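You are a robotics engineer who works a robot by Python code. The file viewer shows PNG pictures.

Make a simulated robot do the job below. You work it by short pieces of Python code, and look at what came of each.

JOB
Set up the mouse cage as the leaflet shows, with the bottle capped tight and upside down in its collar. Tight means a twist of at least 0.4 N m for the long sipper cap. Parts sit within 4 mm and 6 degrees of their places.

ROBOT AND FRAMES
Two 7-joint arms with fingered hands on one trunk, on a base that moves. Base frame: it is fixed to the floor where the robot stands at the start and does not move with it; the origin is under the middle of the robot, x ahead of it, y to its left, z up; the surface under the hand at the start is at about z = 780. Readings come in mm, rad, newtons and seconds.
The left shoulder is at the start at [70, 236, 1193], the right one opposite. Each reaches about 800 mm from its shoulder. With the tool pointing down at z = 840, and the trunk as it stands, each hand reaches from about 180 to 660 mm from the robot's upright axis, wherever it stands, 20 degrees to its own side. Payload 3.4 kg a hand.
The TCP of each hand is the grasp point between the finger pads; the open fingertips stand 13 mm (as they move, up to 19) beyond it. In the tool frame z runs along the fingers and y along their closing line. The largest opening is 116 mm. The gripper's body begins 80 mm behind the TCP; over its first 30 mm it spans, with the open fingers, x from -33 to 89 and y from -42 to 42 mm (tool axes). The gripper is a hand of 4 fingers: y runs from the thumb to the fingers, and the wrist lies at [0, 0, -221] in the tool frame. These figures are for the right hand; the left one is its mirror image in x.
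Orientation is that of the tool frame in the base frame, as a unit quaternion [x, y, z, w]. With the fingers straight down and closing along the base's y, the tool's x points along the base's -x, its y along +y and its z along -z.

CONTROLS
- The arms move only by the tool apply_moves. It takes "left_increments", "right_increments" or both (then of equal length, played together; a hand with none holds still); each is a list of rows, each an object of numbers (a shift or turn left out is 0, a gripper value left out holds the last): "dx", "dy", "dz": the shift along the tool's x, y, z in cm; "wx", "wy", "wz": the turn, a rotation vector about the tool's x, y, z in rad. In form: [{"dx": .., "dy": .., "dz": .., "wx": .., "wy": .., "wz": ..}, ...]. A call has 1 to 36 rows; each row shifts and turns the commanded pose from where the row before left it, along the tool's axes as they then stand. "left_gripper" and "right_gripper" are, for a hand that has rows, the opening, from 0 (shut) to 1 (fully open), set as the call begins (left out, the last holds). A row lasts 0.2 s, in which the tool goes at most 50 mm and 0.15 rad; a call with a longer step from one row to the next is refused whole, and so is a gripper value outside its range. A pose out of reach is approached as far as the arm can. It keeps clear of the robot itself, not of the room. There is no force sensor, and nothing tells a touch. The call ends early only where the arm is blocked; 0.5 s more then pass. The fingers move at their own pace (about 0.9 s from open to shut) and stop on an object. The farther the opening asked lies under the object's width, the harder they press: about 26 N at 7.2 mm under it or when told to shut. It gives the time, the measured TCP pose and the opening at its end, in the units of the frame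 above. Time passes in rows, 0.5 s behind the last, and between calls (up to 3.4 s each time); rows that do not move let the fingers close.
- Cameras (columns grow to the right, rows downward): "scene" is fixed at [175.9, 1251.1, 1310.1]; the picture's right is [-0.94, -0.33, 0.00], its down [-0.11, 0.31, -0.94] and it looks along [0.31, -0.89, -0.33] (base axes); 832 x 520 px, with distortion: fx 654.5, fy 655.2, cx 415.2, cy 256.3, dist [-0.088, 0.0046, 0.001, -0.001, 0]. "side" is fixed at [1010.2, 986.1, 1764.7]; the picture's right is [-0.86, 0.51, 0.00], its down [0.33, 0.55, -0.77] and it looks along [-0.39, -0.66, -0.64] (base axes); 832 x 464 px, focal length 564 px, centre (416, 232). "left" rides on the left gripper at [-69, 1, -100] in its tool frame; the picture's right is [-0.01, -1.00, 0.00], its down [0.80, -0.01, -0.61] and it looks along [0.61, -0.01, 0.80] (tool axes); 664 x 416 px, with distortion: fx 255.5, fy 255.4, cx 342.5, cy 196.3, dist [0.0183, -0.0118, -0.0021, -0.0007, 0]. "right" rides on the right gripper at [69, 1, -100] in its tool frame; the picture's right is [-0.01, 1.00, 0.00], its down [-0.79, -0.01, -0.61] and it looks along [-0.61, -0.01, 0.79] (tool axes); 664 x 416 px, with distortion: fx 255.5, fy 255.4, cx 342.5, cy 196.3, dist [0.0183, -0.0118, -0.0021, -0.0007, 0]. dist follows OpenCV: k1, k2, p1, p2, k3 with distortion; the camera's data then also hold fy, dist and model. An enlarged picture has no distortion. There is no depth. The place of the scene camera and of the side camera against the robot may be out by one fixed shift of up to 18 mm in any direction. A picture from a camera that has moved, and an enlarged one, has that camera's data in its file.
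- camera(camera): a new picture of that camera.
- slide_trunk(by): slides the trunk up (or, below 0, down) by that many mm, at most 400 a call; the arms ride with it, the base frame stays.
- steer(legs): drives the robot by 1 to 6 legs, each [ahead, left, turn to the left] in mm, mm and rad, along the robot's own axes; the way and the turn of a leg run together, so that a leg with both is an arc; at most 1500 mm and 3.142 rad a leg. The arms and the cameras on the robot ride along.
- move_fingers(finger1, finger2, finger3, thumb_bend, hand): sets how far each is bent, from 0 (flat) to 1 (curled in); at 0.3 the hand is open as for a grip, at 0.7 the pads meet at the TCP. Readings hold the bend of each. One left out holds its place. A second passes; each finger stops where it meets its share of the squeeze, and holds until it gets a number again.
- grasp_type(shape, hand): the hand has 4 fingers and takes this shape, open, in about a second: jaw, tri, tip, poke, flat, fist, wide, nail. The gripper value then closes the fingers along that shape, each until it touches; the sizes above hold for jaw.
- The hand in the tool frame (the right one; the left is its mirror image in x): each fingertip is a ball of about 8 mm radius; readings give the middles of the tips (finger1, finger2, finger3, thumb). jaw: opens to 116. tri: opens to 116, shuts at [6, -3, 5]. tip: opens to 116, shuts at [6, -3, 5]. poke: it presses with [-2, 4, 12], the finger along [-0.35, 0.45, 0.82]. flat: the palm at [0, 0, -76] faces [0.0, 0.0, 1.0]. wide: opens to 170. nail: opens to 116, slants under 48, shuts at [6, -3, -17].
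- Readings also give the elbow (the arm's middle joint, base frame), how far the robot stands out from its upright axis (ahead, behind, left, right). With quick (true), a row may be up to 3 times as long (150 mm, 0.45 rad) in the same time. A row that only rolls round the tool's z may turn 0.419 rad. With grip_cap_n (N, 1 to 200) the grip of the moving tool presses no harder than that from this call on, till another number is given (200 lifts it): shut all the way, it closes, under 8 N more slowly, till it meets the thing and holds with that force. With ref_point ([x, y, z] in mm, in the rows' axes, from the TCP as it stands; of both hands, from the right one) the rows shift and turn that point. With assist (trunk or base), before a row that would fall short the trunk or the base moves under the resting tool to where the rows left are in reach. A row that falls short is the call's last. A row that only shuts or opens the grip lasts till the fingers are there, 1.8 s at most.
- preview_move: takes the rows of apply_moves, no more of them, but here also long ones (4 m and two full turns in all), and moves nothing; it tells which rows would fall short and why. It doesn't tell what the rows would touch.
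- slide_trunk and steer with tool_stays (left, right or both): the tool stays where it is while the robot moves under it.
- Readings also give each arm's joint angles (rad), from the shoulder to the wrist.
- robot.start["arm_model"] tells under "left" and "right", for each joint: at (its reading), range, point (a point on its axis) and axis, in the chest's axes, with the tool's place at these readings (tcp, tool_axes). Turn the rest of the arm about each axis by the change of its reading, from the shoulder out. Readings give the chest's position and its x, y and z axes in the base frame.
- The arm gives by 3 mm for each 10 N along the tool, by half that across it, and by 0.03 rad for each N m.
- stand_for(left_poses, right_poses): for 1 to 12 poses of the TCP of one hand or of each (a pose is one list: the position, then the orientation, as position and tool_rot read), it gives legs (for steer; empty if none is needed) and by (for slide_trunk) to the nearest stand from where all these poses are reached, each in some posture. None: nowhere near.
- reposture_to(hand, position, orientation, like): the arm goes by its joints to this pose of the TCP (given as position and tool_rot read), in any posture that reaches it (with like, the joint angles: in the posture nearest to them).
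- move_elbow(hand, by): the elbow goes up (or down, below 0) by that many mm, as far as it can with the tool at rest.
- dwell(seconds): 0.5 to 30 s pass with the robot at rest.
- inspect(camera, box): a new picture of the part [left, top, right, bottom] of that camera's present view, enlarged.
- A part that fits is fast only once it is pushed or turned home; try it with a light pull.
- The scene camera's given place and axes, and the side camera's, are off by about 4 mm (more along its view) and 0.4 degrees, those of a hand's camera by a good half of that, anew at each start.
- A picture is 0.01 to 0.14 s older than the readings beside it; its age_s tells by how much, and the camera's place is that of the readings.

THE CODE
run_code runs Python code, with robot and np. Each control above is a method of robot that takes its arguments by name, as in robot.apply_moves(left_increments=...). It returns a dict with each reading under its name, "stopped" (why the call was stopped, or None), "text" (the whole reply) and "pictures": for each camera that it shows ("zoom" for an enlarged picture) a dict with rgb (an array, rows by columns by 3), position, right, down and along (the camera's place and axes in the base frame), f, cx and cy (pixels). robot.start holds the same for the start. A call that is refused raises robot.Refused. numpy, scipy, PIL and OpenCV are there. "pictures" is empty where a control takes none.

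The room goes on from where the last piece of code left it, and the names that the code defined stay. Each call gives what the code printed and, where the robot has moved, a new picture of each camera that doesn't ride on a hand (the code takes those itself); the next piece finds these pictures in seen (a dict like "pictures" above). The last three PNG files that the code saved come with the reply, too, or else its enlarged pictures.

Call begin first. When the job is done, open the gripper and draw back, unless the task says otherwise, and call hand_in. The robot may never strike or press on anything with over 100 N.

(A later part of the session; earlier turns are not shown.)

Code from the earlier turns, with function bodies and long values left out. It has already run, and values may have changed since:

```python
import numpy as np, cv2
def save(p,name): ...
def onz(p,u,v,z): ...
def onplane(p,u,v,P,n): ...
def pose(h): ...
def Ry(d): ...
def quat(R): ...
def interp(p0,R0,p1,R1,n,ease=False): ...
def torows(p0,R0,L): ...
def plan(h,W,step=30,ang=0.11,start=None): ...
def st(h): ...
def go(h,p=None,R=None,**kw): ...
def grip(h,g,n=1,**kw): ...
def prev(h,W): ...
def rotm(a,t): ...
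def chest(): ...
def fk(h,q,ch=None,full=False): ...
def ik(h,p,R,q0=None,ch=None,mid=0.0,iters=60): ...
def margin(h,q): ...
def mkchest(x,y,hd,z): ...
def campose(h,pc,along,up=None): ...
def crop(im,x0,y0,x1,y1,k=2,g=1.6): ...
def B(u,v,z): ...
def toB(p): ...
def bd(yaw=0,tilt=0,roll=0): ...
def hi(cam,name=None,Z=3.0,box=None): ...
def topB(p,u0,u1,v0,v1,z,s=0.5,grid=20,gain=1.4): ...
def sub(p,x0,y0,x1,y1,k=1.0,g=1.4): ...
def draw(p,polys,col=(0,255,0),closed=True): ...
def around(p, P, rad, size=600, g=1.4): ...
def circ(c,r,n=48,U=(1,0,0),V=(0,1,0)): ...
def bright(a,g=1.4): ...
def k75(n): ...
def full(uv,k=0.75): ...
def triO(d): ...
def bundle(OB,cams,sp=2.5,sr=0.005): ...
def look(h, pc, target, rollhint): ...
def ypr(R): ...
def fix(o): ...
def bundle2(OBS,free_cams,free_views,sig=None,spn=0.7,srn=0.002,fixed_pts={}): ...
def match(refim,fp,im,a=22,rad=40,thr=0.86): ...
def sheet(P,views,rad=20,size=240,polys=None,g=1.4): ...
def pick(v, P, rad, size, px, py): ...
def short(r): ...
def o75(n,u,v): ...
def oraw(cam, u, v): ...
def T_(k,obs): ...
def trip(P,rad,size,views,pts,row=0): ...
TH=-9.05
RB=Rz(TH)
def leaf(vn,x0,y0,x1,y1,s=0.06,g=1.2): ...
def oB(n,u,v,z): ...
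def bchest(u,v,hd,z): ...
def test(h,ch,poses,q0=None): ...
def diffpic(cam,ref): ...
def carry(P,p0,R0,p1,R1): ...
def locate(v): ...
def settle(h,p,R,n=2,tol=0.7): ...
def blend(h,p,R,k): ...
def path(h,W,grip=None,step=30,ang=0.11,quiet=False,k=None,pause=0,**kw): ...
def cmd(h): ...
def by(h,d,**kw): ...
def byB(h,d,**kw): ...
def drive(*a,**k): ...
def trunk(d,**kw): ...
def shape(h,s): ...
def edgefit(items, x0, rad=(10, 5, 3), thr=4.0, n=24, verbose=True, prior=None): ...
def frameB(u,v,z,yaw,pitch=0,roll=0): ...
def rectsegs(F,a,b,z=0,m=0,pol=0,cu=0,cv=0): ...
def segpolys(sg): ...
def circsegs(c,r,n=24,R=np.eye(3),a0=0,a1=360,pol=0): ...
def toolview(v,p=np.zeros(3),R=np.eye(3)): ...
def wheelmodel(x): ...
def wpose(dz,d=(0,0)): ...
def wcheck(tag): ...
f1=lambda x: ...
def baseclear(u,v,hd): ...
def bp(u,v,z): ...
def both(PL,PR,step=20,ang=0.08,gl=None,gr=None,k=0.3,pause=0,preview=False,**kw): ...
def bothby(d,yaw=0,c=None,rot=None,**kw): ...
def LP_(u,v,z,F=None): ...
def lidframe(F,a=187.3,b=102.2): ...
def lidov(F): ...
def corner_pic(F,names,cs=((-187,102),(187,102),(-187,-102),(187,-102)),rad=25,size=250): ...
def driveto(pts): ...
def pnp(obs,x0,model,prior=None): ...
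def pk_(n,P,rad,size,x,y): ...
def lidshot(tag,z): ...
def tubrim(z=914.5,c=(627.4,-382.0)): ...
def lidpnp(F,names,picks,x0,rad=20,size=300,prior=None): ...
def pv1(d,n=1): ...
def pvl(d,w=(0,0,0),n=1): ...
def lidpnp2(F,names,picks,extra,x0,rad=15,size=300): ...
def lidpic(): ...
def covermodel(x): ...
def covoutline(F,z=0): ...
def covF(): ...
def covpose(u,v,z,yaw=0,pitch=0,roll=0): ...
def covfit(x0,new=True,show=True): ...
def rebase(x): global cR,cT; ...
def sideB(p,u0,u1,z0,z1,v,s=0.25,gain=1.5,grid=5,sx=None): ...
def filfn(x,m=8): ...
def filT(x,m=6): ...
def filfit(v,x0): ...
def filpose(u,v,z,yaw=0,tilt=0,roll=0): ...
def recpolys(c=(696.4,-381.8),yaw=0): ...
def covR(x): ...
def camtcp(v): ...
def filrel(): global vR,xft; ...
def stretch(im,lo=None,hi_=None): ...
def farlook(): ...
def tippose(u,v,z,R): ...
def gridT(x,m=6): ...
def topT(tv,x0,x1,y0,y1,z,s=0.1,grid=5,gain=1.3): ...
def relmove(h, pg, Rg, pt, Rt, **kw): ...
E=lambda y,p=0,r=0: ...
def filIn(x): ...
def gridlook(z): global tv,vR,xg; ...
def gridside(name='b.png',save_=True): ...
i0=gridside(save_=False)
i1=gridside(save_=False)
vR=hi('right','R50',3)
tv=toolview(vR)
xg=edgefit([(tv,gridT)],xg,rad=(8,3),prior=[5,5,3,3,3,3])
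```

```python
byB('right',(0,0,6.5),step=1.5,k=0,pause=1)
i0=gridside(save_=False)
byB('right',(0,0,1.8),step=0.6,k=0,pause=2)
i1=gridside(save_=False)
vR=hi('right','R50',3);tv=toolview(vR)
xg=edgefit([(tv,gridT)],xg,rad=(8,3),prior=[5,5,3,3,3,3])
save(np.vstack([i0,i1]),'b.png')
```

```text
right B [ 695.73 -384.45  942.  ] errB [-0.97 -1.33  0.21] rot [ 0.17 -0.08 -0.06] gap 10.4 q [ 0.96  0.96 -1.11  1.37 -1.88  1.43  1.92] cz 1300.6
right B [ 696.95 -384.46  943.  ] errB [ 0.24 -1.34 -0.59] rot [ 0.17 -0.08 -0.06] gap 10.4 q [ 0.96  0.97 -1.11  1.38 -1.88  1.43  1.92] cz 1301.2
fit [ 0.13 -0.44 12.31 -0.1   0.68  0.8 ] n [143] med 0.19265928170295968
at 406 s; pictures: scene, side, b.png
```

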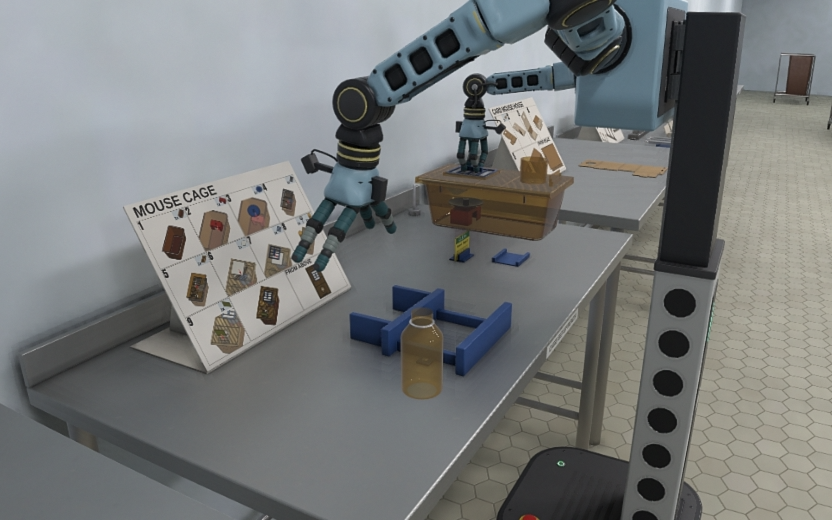

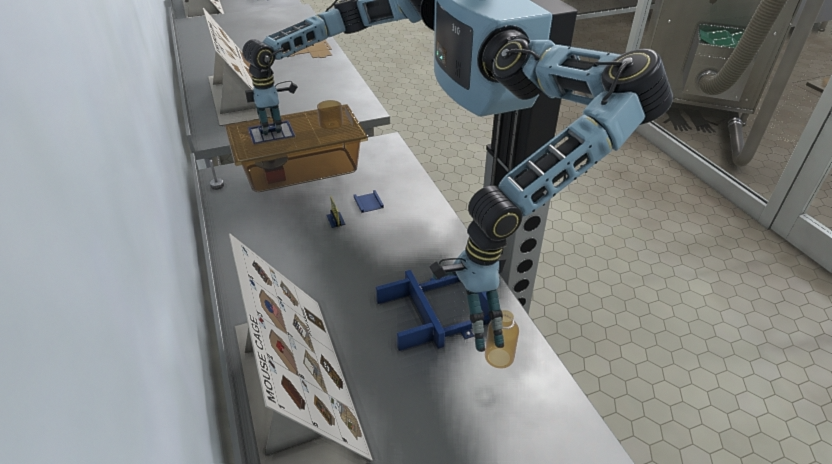

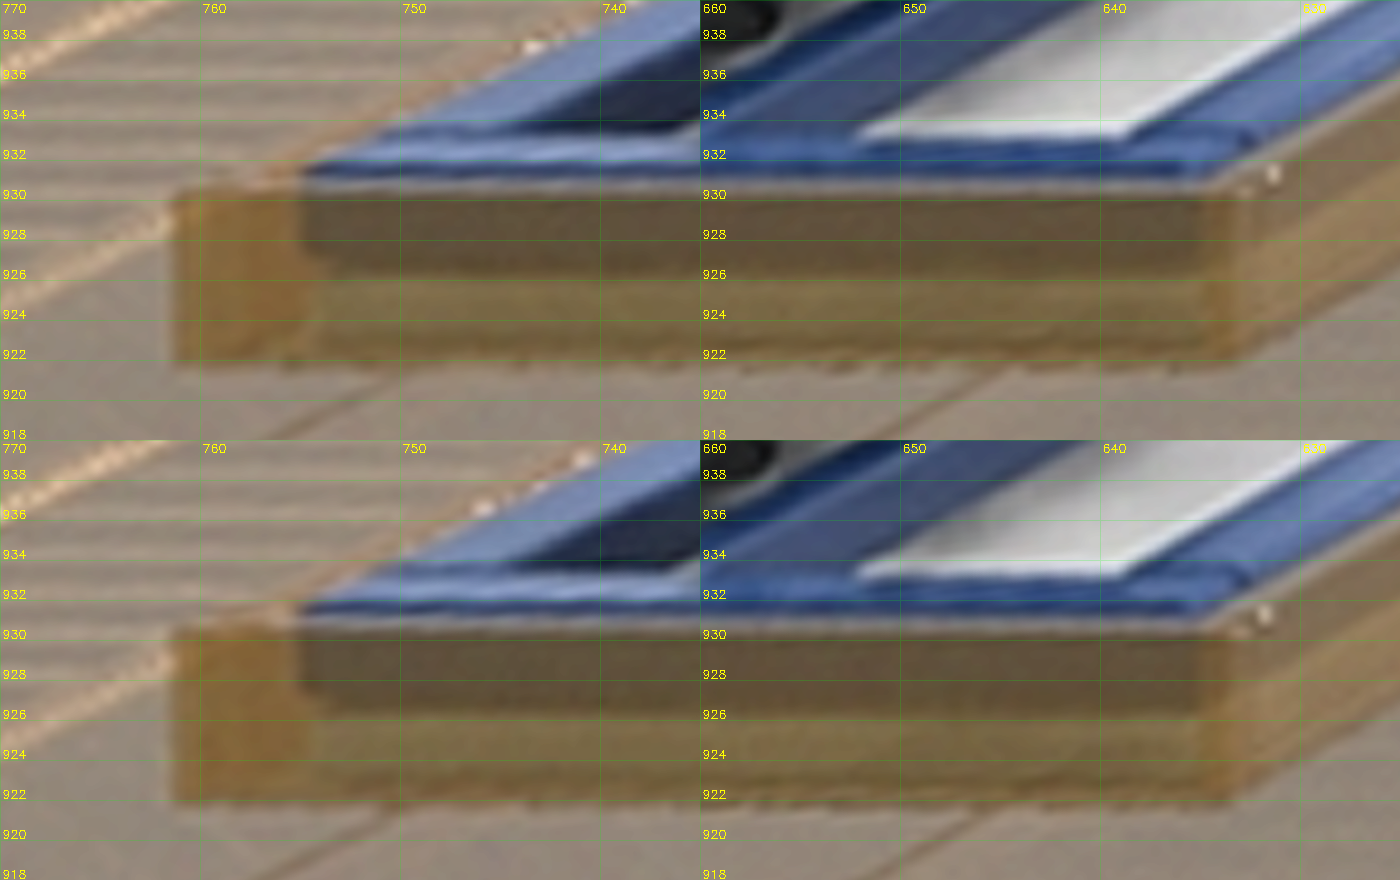

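```python
byB('right',(0,0,1.5),step=0.5,k=0,pause=2)
i2=gridside(save_=False)
vR=hi('right','R50',3);tv=toolview(vR)
xg=edgefit([(tv,gridT)],xg,rad=(8,3),prior=[5,5,3,3,3,3])
save(np.vstack([i1,i2]),'b.png')
```

```text
right B [ 696.28 -383.45  945.2 ] errB [-0.42 -0.33  0.11] rot [ 0.18 -0.2  -0.06] gap 10.4 q [ 0.96  0.97 -1.11  1.38 -1.88  1.43  1.92] cz 1301.3
fit [ 0.16 -0.4  12.33 -0.09  0.38  0.82] n [143] med 0.18872836724415604
at 407 s; pictures: scene, side, b.png
```

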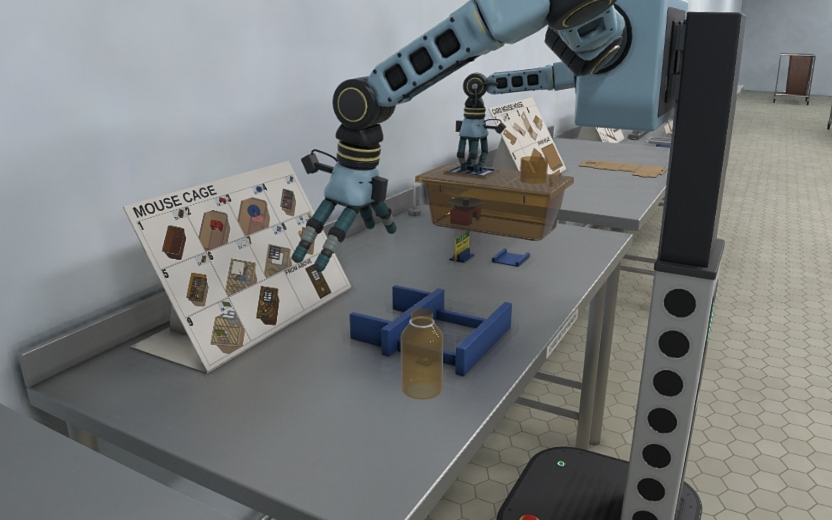

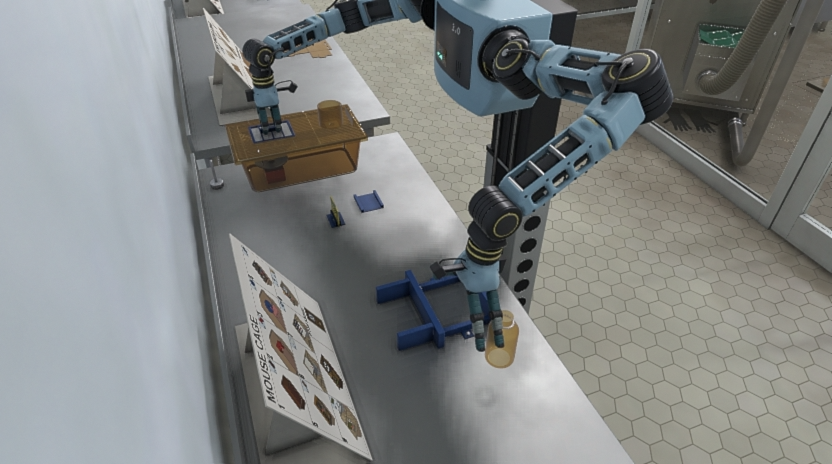

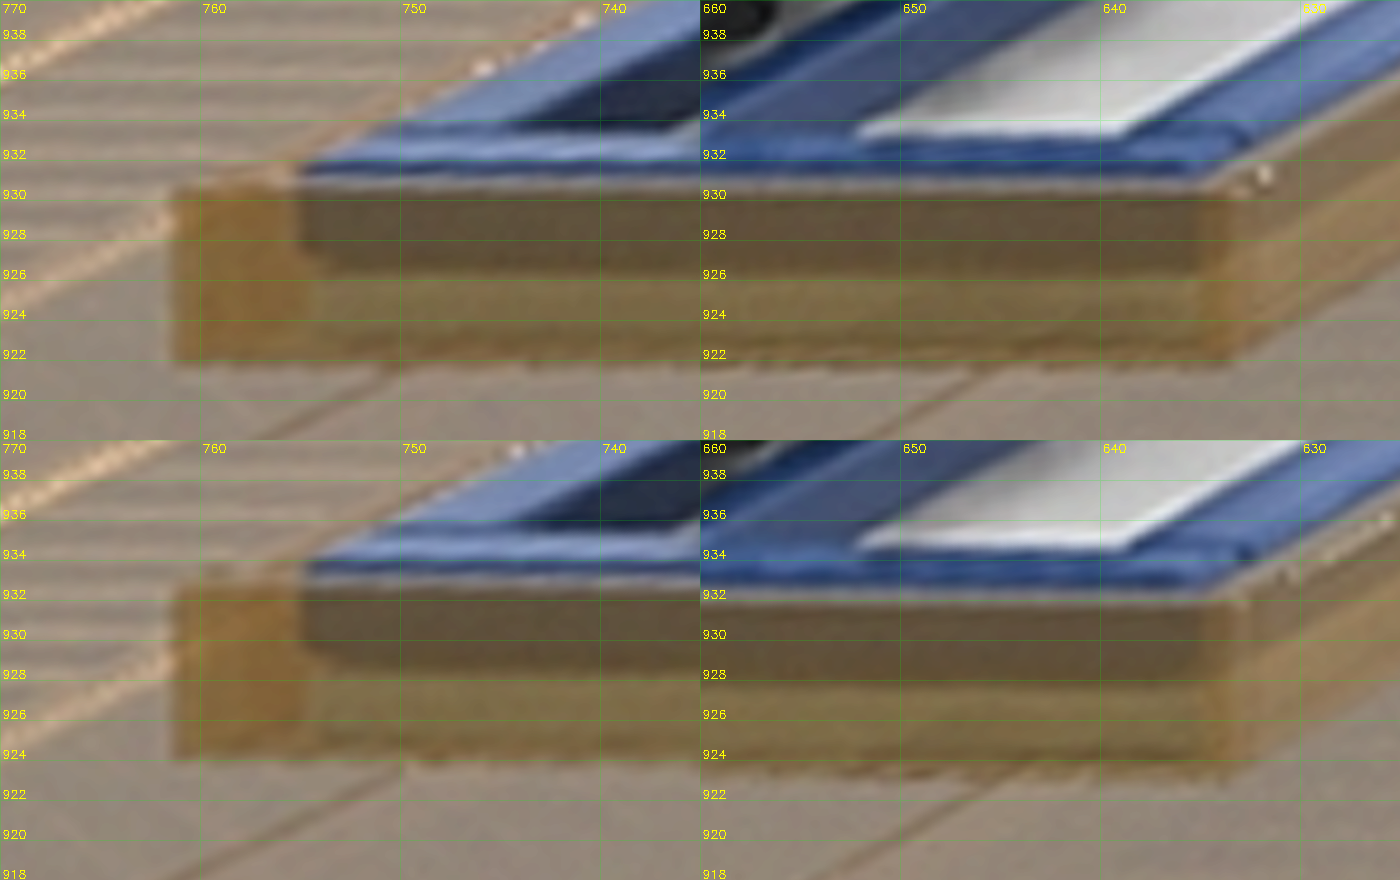

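```python
byB('right',(0,0,-6),step=1,k=0,pause=1)
i0=gridside(save_=False)
byB('right',(0,0,2.2),step=1,k=0,pause=1)
grip('right',0.35,2)
byB('right',(0,0,50),step=12)
i1=gridside(save_=False)
save(np.vstack([i0,i1]),'b.png')
vR=hi('right','R51',3)
save(bright(vR,1.2),'a.png')
vs=hi('scene','sc_cov2',6,[405,140,590,250])
save(sideB(vs,420,835,895,935,-274.7,0.08,1.5,5,0.25),'c.png')
```

```text
right B [ 696.43 -383.12  942.7 ] errB [-0.27 -0.01  3.61] rot [ 0.18 -0.2  -0.06] gap 10.4 q [ 0.96  0.96 -1.11  1.37 -1.88  1.43  1.92] cz 1301.7
right B [ 696.43 -383.12  942.8 ] errB [-0.27 -0.01  1.51] rot [ 0.17 -0.08 -0.06] gap 10.4 q [ 0.96  0.96 -1.11  1.37 -1.88  1.43  1.92] cz 1301.6
right p [ 628.7 -488.3  940.9] ypr [-8.72 -0.85  0.87] gap 39.8 q [ 0.96  0.96 -1.11  1.37 -1.88  1.43  1.92] bend [0.56, 0.56, 0.56, 0.57] chestz 1301.6
right B [ 697.34 -382.47  992.1 ] errB [0.64 0.65 0.81] rot [ 0.17 -0.08  0.05] gap 39.8 q [ 1.03  1.   -1.08  1.44 -1.84  1.54  1.94] cz 1301.6
at 412 s; pictures: scene, side, b.png, a.png, c.png
```

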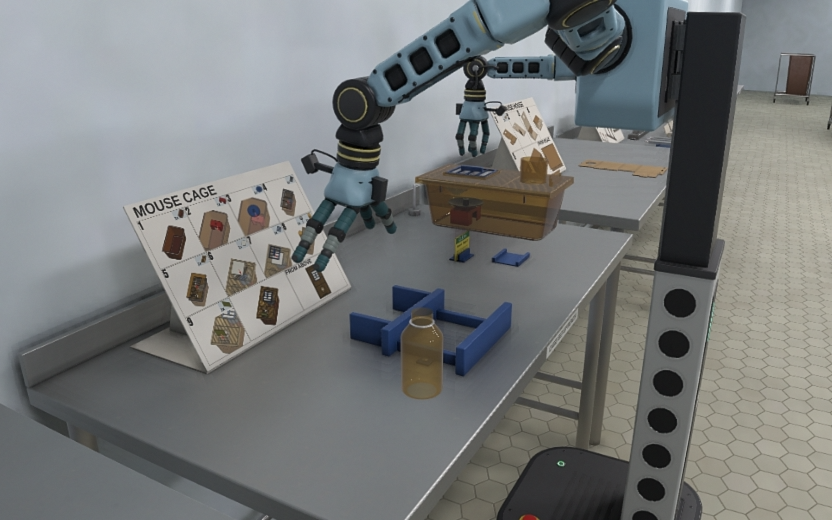

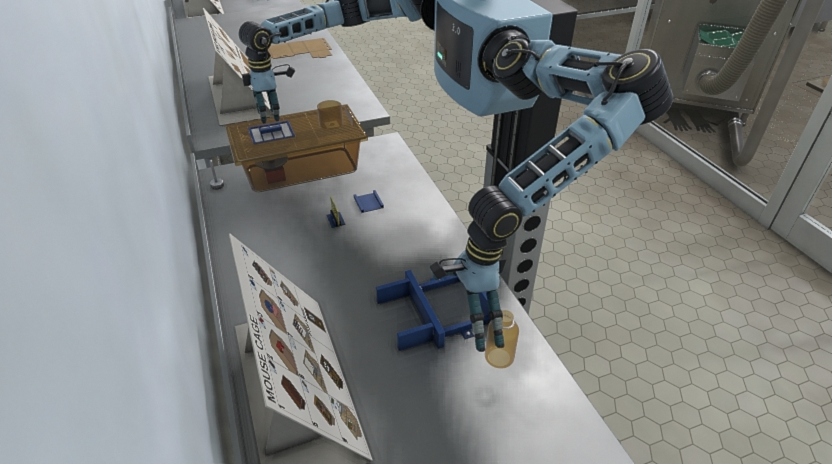

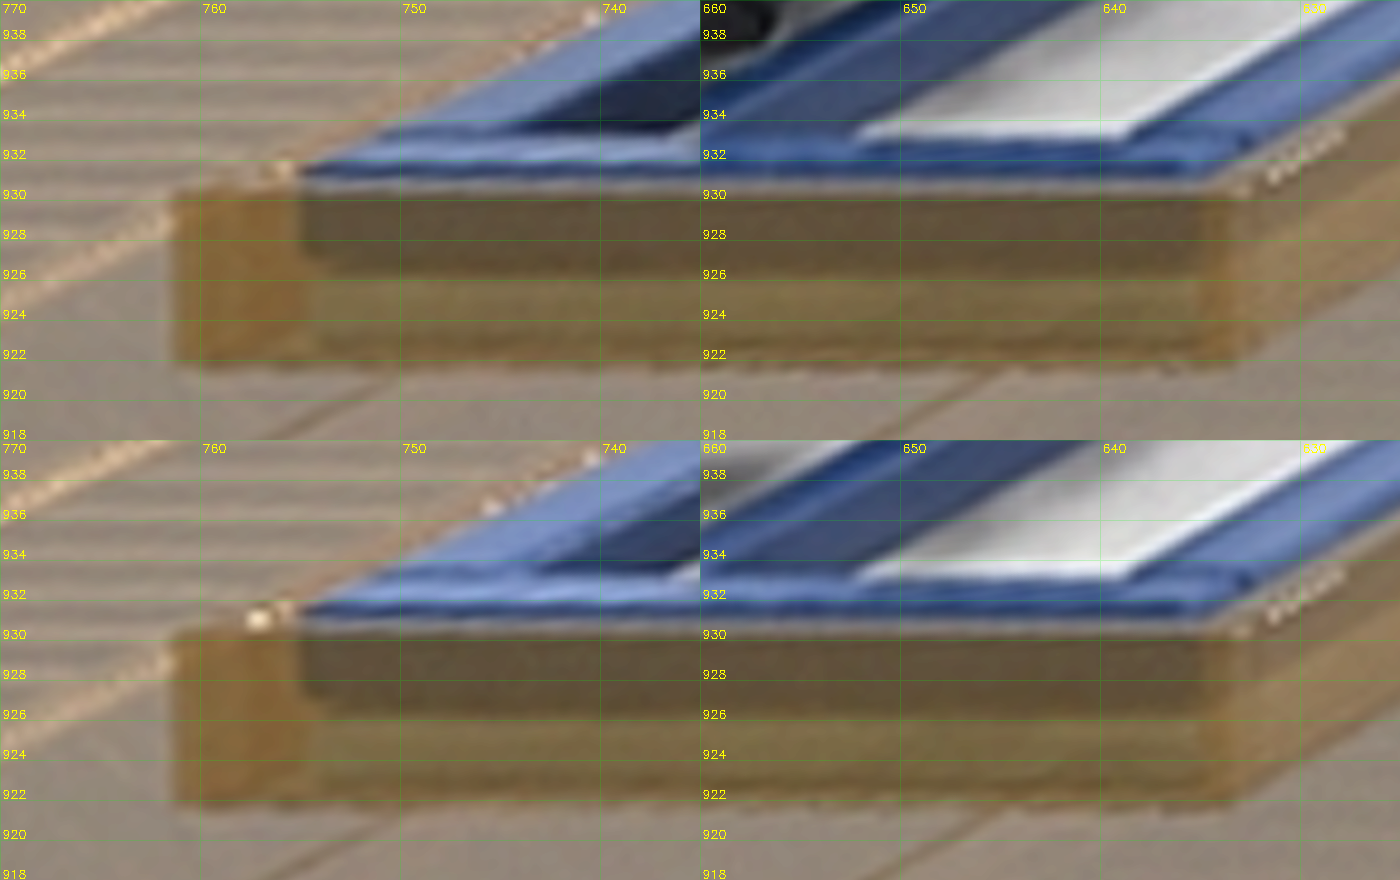

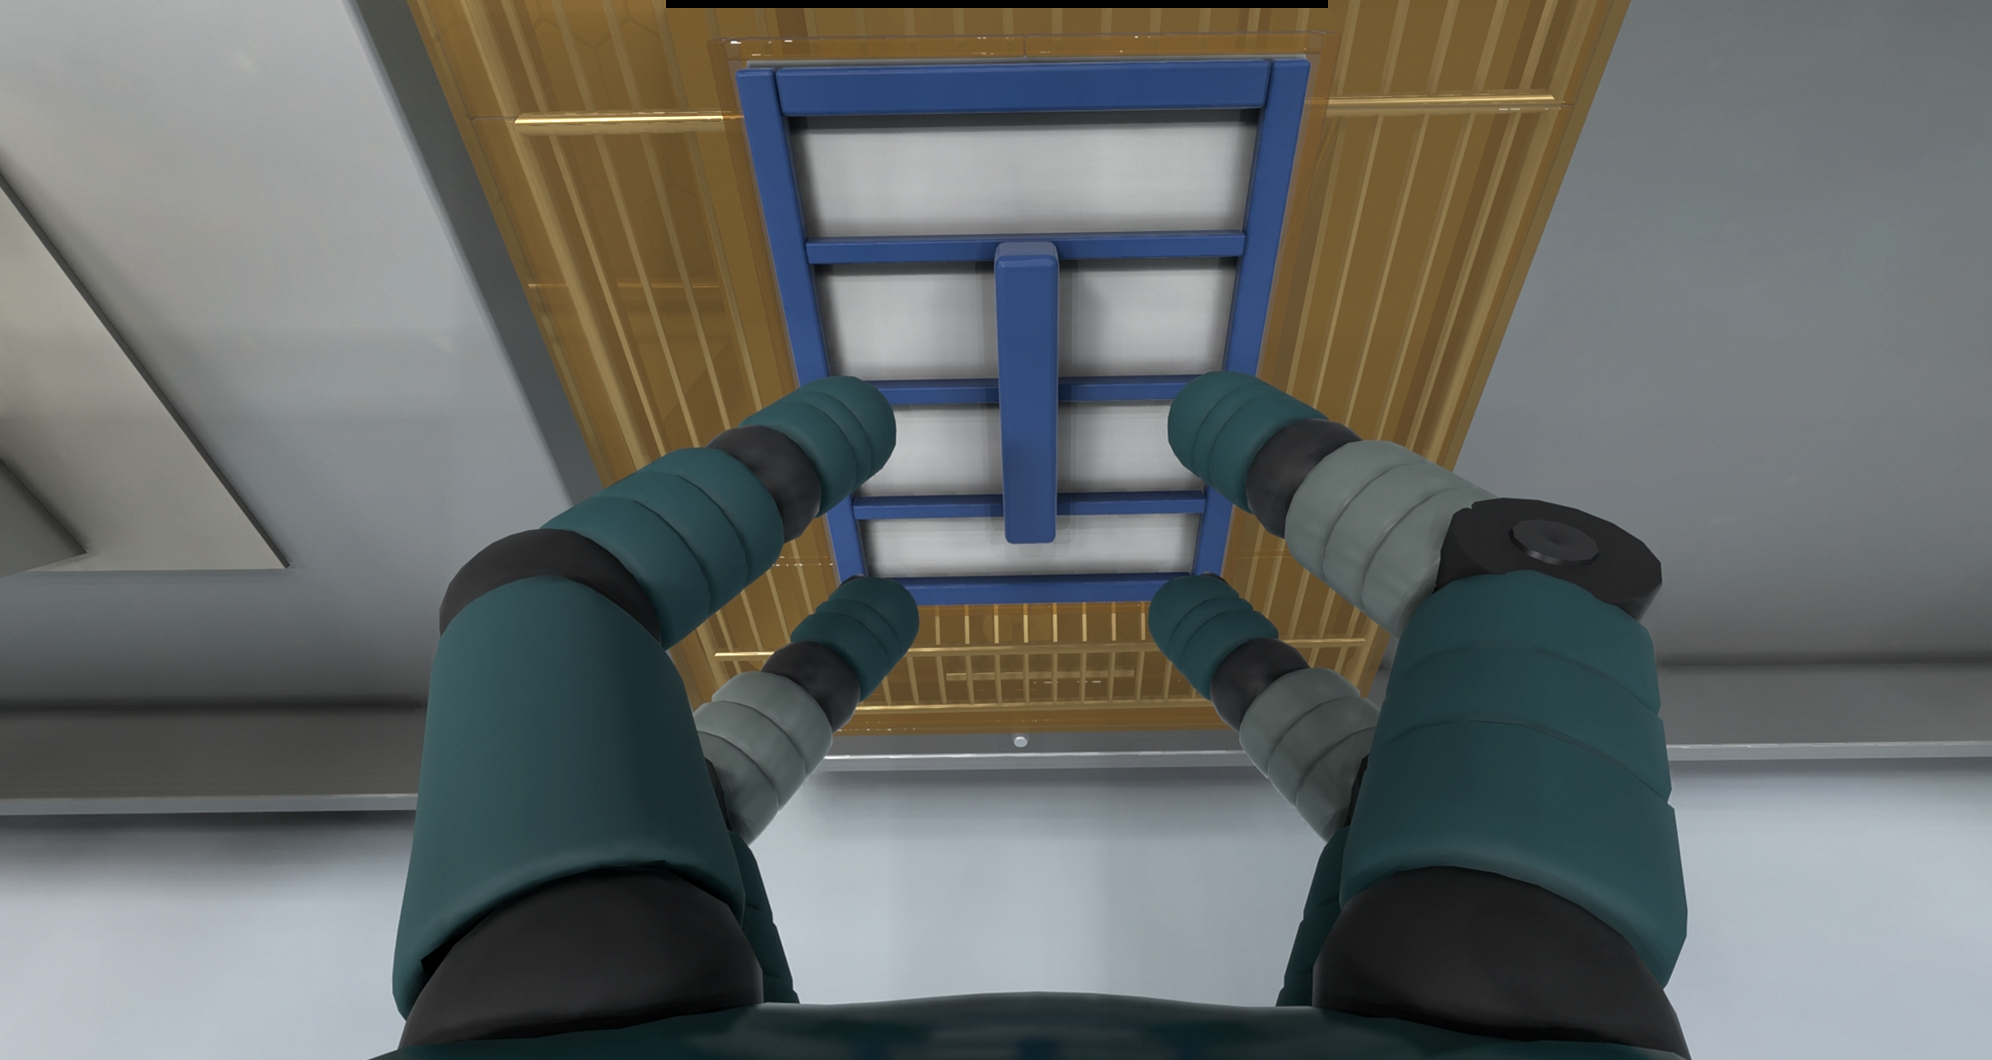

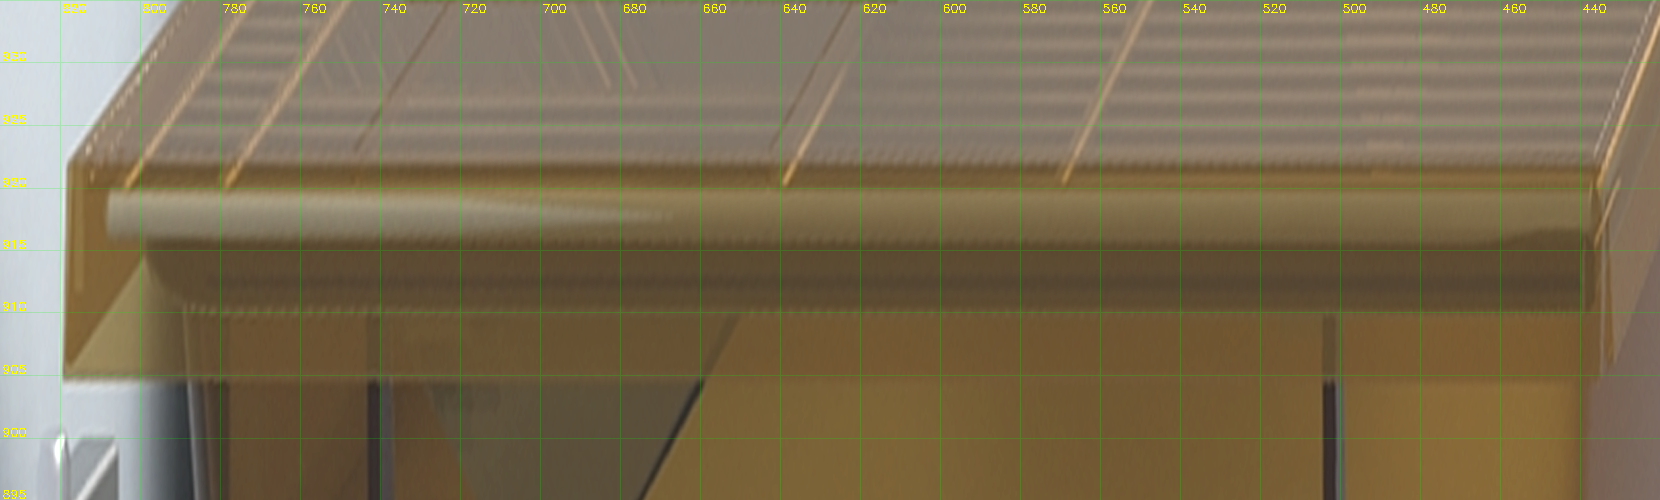

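```python
go('right',B(700,-535,1030),bd(0,0),step=30,grip=0.9)
vR=hi('right','R52',3)
save(bright(vR,1.3),'a.png')
```

```text
right B [ 698.77 -535.76 1028.7 ] errB [-1.23 -0.76 -1.3 ] rot [ 0.23  0.02 -0.24] gap 104.3 q [ 1.15  1.05 -1.03  1.02 -1.83  1.6   1.48] cz 1301.6
at 414 s; pictures: scene, side, a.png
```

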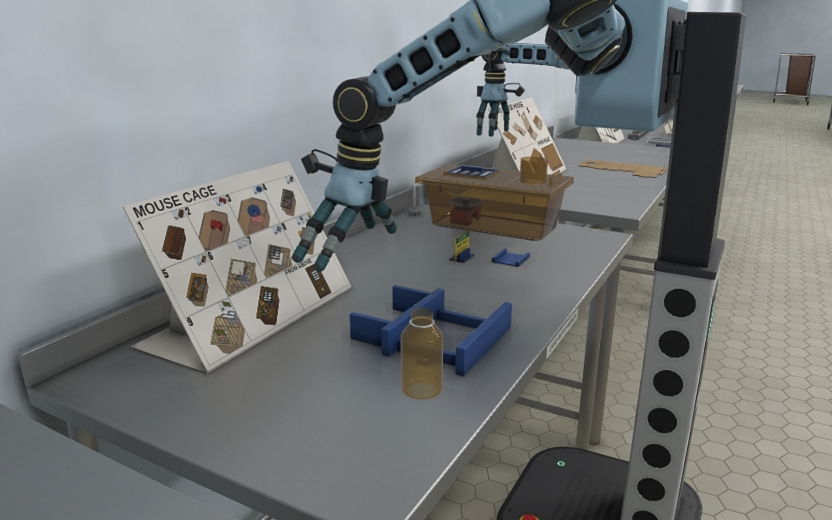

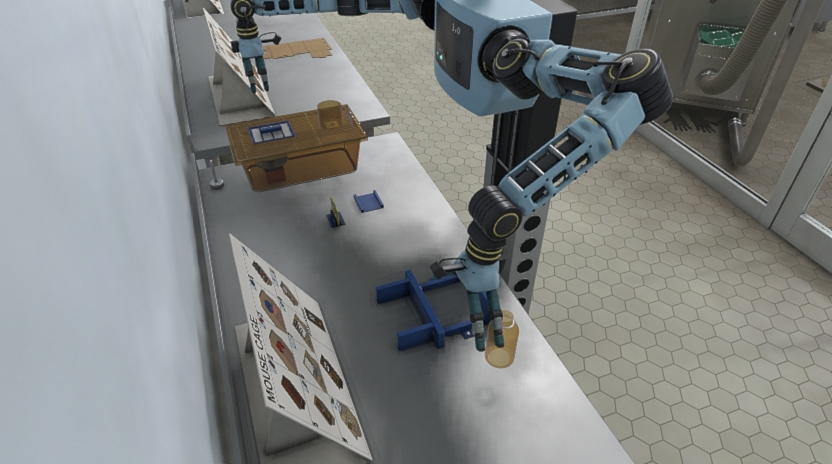

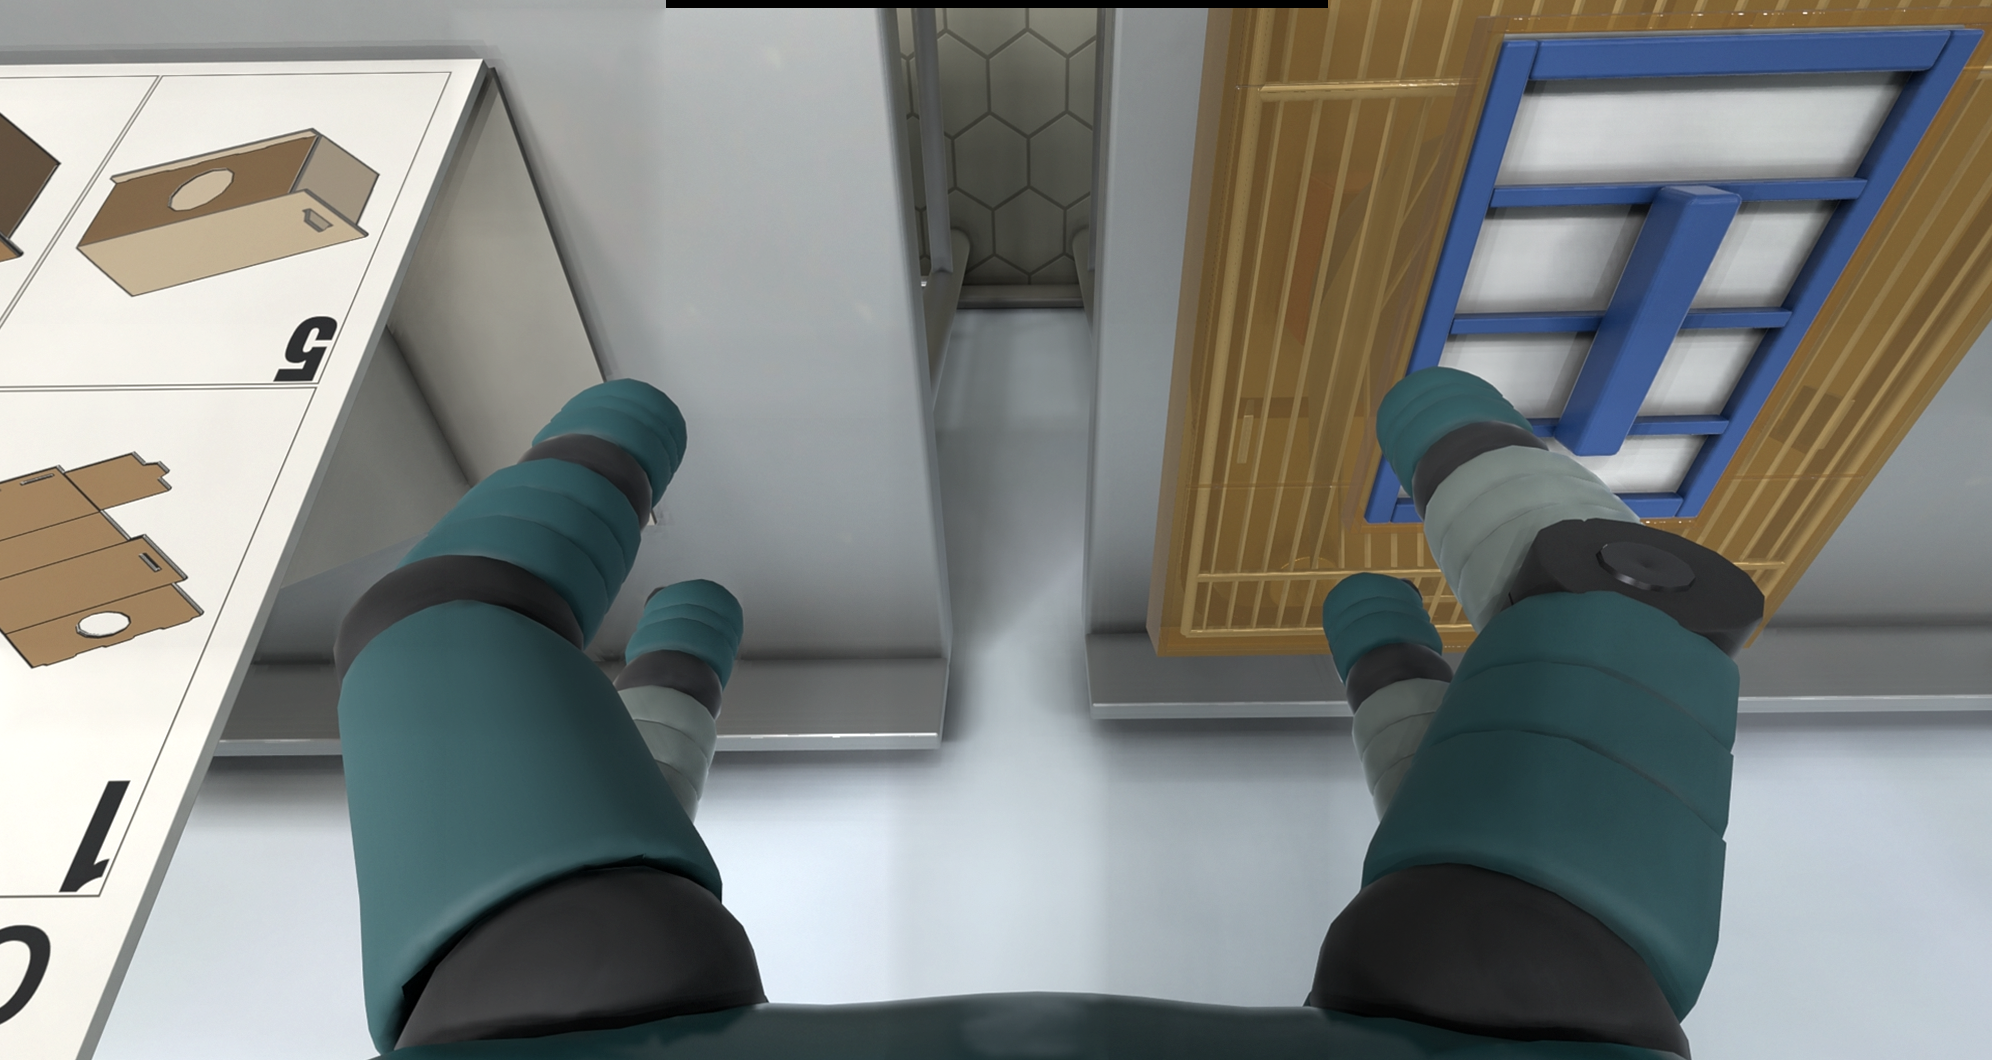

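```python
print('skirting foot',toB(onz(vR,1020,284,0)))
for z in (80,100,120): print('skirt top',z,toB(onz(vR,1020,308,z)))
print('rail foot',toB(onz(vR,1110,634,780)), toB(onz(vR,1088,634,780)))
pf=toB(onz(vR,1110,634,780))
print('rail top front',toB(onplane(vR,1110,704,B(pf[0],0,0),RB[:,0])))
zt=toB(onplane(vR,1110,704,B(pf[0],0,0),RB[:,0]))[2]
print('rail top back',toB(onz(vR,1110,718,zt)))
vs=hi('scene','sc_h',6,[455,30,545,145])
p,R=pose('right')
im=sideB(vs,580,820,1000,1300,-535,0.3,1.3,20)
save(im,'a.png');print(toB(p))
```

```text
skirting foot [ 945.58 -546.91    0.  ]
skirt top 80 [ 954.38 -546.76   80.  ]
skirt top 100 [ 948.21 -546.52  100.  ]
skirt top 120 [ 942.04 -546.29  120.  ]
rail foot [ 930.97 -489.25  780.  ] [ 930.7  -502.41  780.  ]
rail top front [ 930.97 -494.37  837.64]
rail top back [ 941.85 -493.85  837.64]
[ 698.77 -535.76 1028.7 ]
at 414 s; pictures: a.png
```

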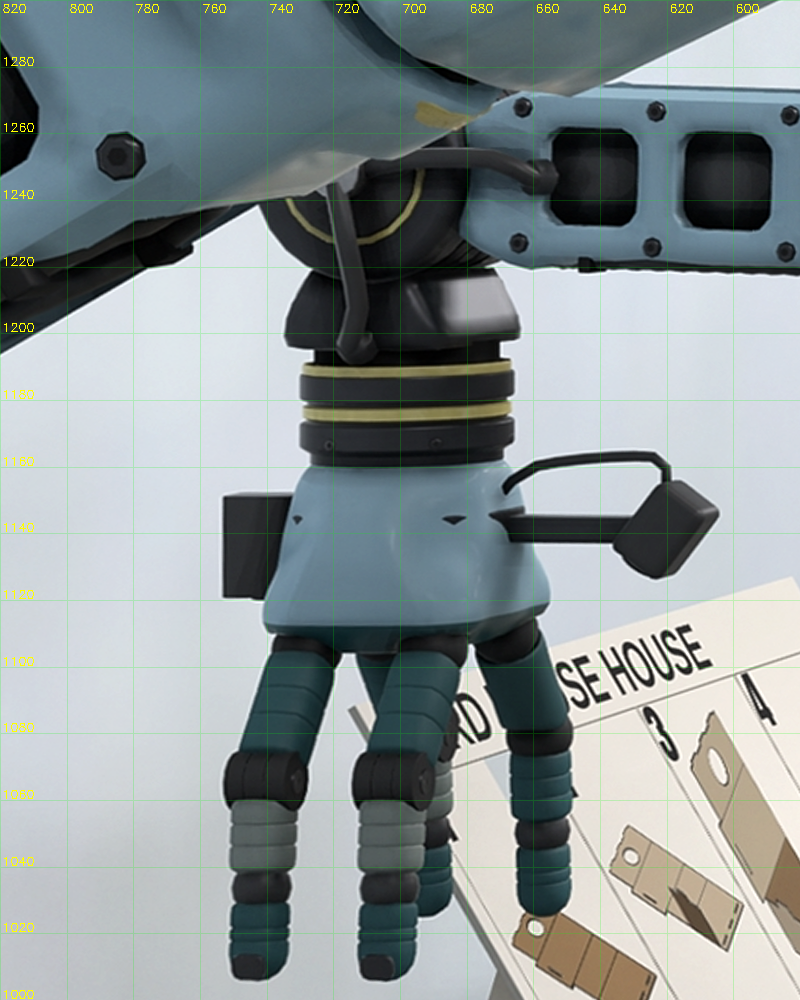

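```python
P=[(B(865.3,-387.3,960),bd(0)),(B(865.3,-387.3,866),bd(0)),(B(865.3,-387.3,1040),bd(0))]
for st_ in [(250,-150,10),(240,-150,15),(260,-140,15),(230,-150,20),(250,-130,20),(275,-150,5)]:
    for z in (1200,1260):
        print(st_,z,'clear',baseclear(*st_)); test('right',bchest(*st_,z),P)
```

```text
drive (u, v, hd=0, **kw)
(250, -150, 10) 1200 clear 63.061561560358996
right [ 865.3 -387.3  960. ] [ 1.5   0.84 -1.51  1.19 -1.62  1.56  2.1 ] err 0.0 0.0 margin 0.45
right [ 865.3 -387.3  866. ] [ 1.34  0.78 -1.56  1.1  -1.65  1.36  2.07] err 0.0 0.0 margin 0.64
right [ 865.3 -387.3 1040. ] [ 1.72  0.82 -1.62  1.17 -1.5   1.67  2.09] err 0.0 0.0 margin 0.34
(250, -150, 10) 1260 clear 63.061561560358996
right [ 865.3 -387.3  960. ] [ 1.37  0.81 -1.5   1.15 -1.67  1.45  2.09] err 0.0 0.0 margin 0.56
right [ 865.3 -387.3  866. ] [ 1.22  0.7  -1.53  0.97 -1.69  1.26  2.02] err 0.0 0.0 margin 0.75
right [ 865.3 -387.3 1040. ] [ 1.57  0.84 -1.57  1.2  -1.57  1.57  2.1 ] err 0.0 0.0 margin 0.43
(240, -150, 15) 1200 clear 65.67274018590365
right [ 865.3 -387.3  960. ] [ 1.48  0.98 -1.49  1.25 -1.62  1.56  2.11] err 0.0 0.0 margin 0.45
right [ 865.3 -387.3  866. ] [ 1.32  0.92 -1.54  1.17 -1.64  1.35  2.08] err 0.0 0.0 margin 0.65
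right [ 865.3 -387.3 1040. ] [ 1.71  0.96 -1.59  1.23 -1.52  1.69  2.1 ] err 0.0 0.0 margin 0.32
(240, -150, 15) 1260 clear 65.67274018590365
right [ 865.3 -387.3  960. ] [ 1.35  0.95 -1.48  1.21 -1.66  1.44  2.1 ] err 0.0 0.0 margin 0.56
right [ 865.3 -387.3  866. ] [ 1.19  0.84 -1.51  1.04 -1.68  1.25  2.04] err 0.0 0.0 margin 0.76
right [ 865.3 -387.3 1040. ] [ 1.54  0.98 -1.53  1.26 -1.59  1.59  2.11] err 0.0 0.0 margin 0.42
(260, -140, 15) 1200 clear 70.15561754674388
right [ 865.3 -387.3  960. ] [ 1.46  1.07 -1.48  1.38 -1.62  1.56  2.14] err 0.0 0.0 margin 0.45
right [ 865.3 -387.3  866. ] [ 1.3   1.01 -1.53  1.3  -1.66  1.35  2.12] err 0.0 0.0 margin 0.66
right [ 865.3 -387.3 1040. ] [ 1.7   1.05 -1.56  1.36 -1.53  1.7   2.14] err 0.0 0.0 margin 0.31
(260, -140, 15) 1260 clear 70.15561754674388
right [ 865.3 -387.3  960. ] [ 1.33  1.04 -1.47  1.34 -1.67  1.44  2.13] err 0.0 0.0 margin 0.57
right [ 865.3 -387.3  866. ] [ 1.16  0.94 -1.5   1.18 -1.7   1.24  2.09] err 0.0 0.0 margin 0.77
right [ 865.3 -387.3 1040. ] [ 1.52  1.07 -1.5   1.38 -1.6   1.59  2.15] err 0.0 0.0 margin 0.41
(230, -150, 20) 1200 clear 67.60323132589156
right [ 865.3 -387.3  960. ] [ 1.46  1.11 -1.47  1.3  -1.62  1.56  2.11] err 0.0 0.0 margin 0.45
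right [ 865.3 -387.3  866. ] [ 1.28  1.06 -1.51  1.22 -1.64  1.34  2.08] err 0.0 0.0 margin 0.66
right [ 865.3 -387.3 1040. ] [ 1.68  1.1  -1.54  1.28 -1.56  1.71  2.1 ] err 0.0 0.0 margin 0.30
(230, -150, 20) 1260 clear 67.60323132589156
right [ 865.3 -387.3  960. ] [ 1.32  1.09 -1.46  1.26 -1.65  1.43  2.1 ] err 0.0 0.0 margin 0.58
right [ 865.3 -387.3  866. ] [ 1.15  0.98 -1.49  1.09 -1.66  1.23  2.04] err 0.0 0.0 margin 0.78
right [ 865.3 -387.3 1040. ] [ 1.51  1.11 -1.49  1.3  -1.6   1.6   2.11] err 0.0 0.0 margin 0.41
(250, -130, 20) 1200 clear 79.55668087509639
right [ 865.3 -387.3  960. ] [ 1.43  1.22 -1.45  1.41 -1.62  1.56  2.11] err 0.0 0.0 margin 0.45
right [ 865.3 -387.3  866. ] [ 1.25  1.16 -1.49  1.33 -1.64  1.33  2.1 ] err 0.0 0.0 margin 0.67
right [ 865.3 -387.3 1040. ] [ 1.65  1.2  -1.49  1.39 -1.57  1.73  2.11] err 0.0 0.0 margin 0.28
(250, -130, 20) 1260 clear 79.55668087509639
right [ 865.3 -387.3  960. ] [ 1.29  1.19 -1.45  1.38 -1.65  1.42  2.11] err 0.0 0.0 margin 0.59
right [ 865.3 -387.3  866. ] [ 1.12  1.08 -1.48  1.22 -1.67  1.21  2.06] err 0.0 0.0 margin 0.79
right [ 865.3 -387.3 1040. ] [ 1.47  1.22 -1.44  1.42 -1.61  1.61  2.12] err 0.0 0.0 margin 0.40
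(275, -150, 5) 1200 clear 58.51514532101709
right [ 865.3 -387.3  960. ] [ 1.5   0.75 -1.53  1.23 -1.61  1.55  2.14] err 0.0 0.0 margin 0.45
right [ 865.3 -387.3  866. ] [ 1.35  0.71 -1.59  1.15 -1.66  1.36  2.11] err 0.0 0.0 margin 0.64
right [ 865.3 -387.3 1040. ] [ 1.73  0.74 -1.64  1.21 -1.47  1.65  2.13] err 0.0 0.0 margin 0.36
(275, -150, 5) 1260 clear 58.51514532101709
right [ 865.3 -387.3  960. ] [ 1.38  0.73 -1.51  1.19 -1.68  1.46  2.12] err 0.0 0.0 margin 0.55
right [ 865.3 -387.3  866. ] [ 1.23  0.63 -1.55  1.01 -1.71  1.27  2.06] err 0.0 0.0 margin 0.74
right [ 865.3 -387.3 1040. ] [ 1.58  0.76 -1.58  1.24 -1.56  1.57  2.14] err 0.0 0.0 margin 0.44
at 414 s; pictures: none, as the robot has not moved
```

```python
go('right',B(590,-350,1060),bd(-10),step=35,grip=0.3)
r=drive(245,-135,15)
print(toB(chest()[0]),np.degrees(np.arctan2(chest()[1][1,0],chest()[1][0,0]))-TH)
for h in('left','right'): print(h,toB(pose(h)[0]))
```

```text
right B [ 590.46 -350.99 1059.1 ] errB [ 0.46 -0.99 -0.9 ] rot [-0.34  0.    0.29] gap 33.2 q [ 1.03  1.33 -1.04  2.03 -1.69  1.63  2.41] cz 1301.0
robot at [ 241.67 -133.25] 15.066056848873645 chest [ 247.28 -134.78 1300.7 ]
left [ 420.05  468.4  1000.9 ] [14.69 -9.99 -0.03]
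right [ 730.04 -351.24 1059.2 ] [ 4.69  0.11 -0.  ]
[ 247.28 -134.78 1300.7 ] 14.852447759320679
left [ 420.05  468.4  1000.9 ]
right [ 730.04 -351.24 1059.2 ]
at 419 s; pictures: scene, side
```

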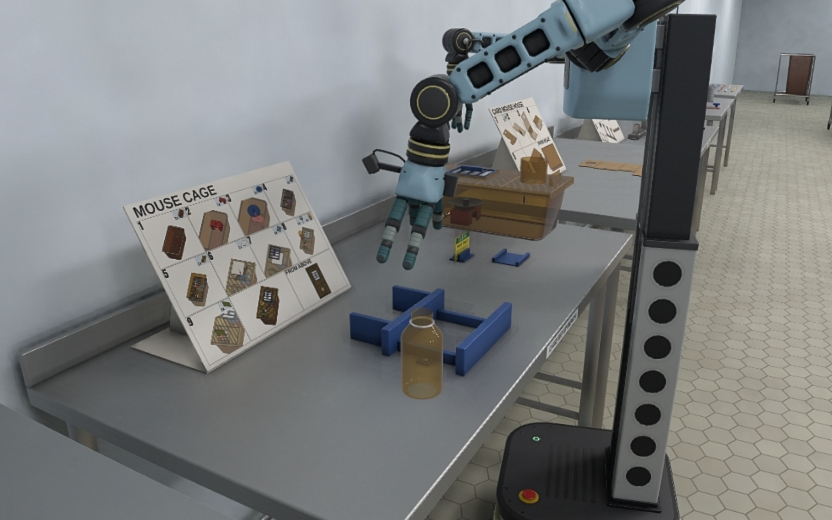

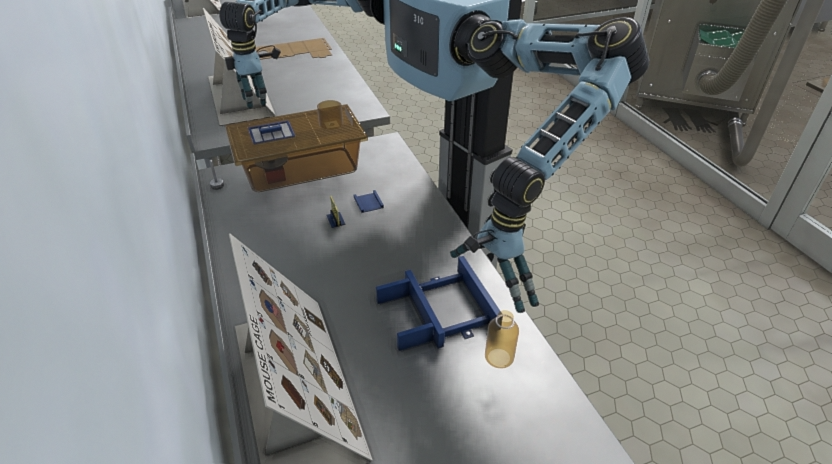

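```python
shape('left','jaw')
W=[(B(440,250,930),bd(10,-10))]
prev('left',W)
path('left',W,step=35)
W=[(B(850,-387.3,1030),bd(0)),(B(865.3,-387.3,930),bd(0))]
prev('right',W)
path('right',W,step=25)
vR=hi('right','R53',3)
save(bright(vR,1.3),'a.png')
vs=hi('scene','sc_cap',6,[385,100,480,230])
save(sideB(vs,790,960,775,1060,-387.3,0.25,1.3,10),'b.png')
```

```text
every row is in reach
left fingertips at the last pose, as now bent (base frame): [[492.0, 245.0, 930.0], [455.0, 243.0, 923.0], [457.0, 109.0, 923.0], [494.0, 111.0, 930.0]]
left B [440.59 249.2  930.6 ] errB [ 0.59 -0.8   0.6 ] rot [0.12 0.04 0.21] gap 114.6 q [ 0.56  1.7  -1.28  2.46 -2.26  0.94 -0.64] cz 1300.9
every row is in reach
right fingertips at the last pose, as now bent (base frame): [[779.0, -491.0, 924.0], [817.0, -497.0, 924.0], [809.0, -546.0, 924.0], [773.0, -540.0, 924.0]]
right B [ 866.63 -387.41  929.1 ] errB [ 1.33 -0.11 -0.9 ] rot [0.  0.  0.1] gap 33.3 q [ 0.99  0.9  -1.12  1.15 -1.88  1.41  2.02] cz 1300.2
at 425 s; pictures: scene, side, a.png, b.png
```

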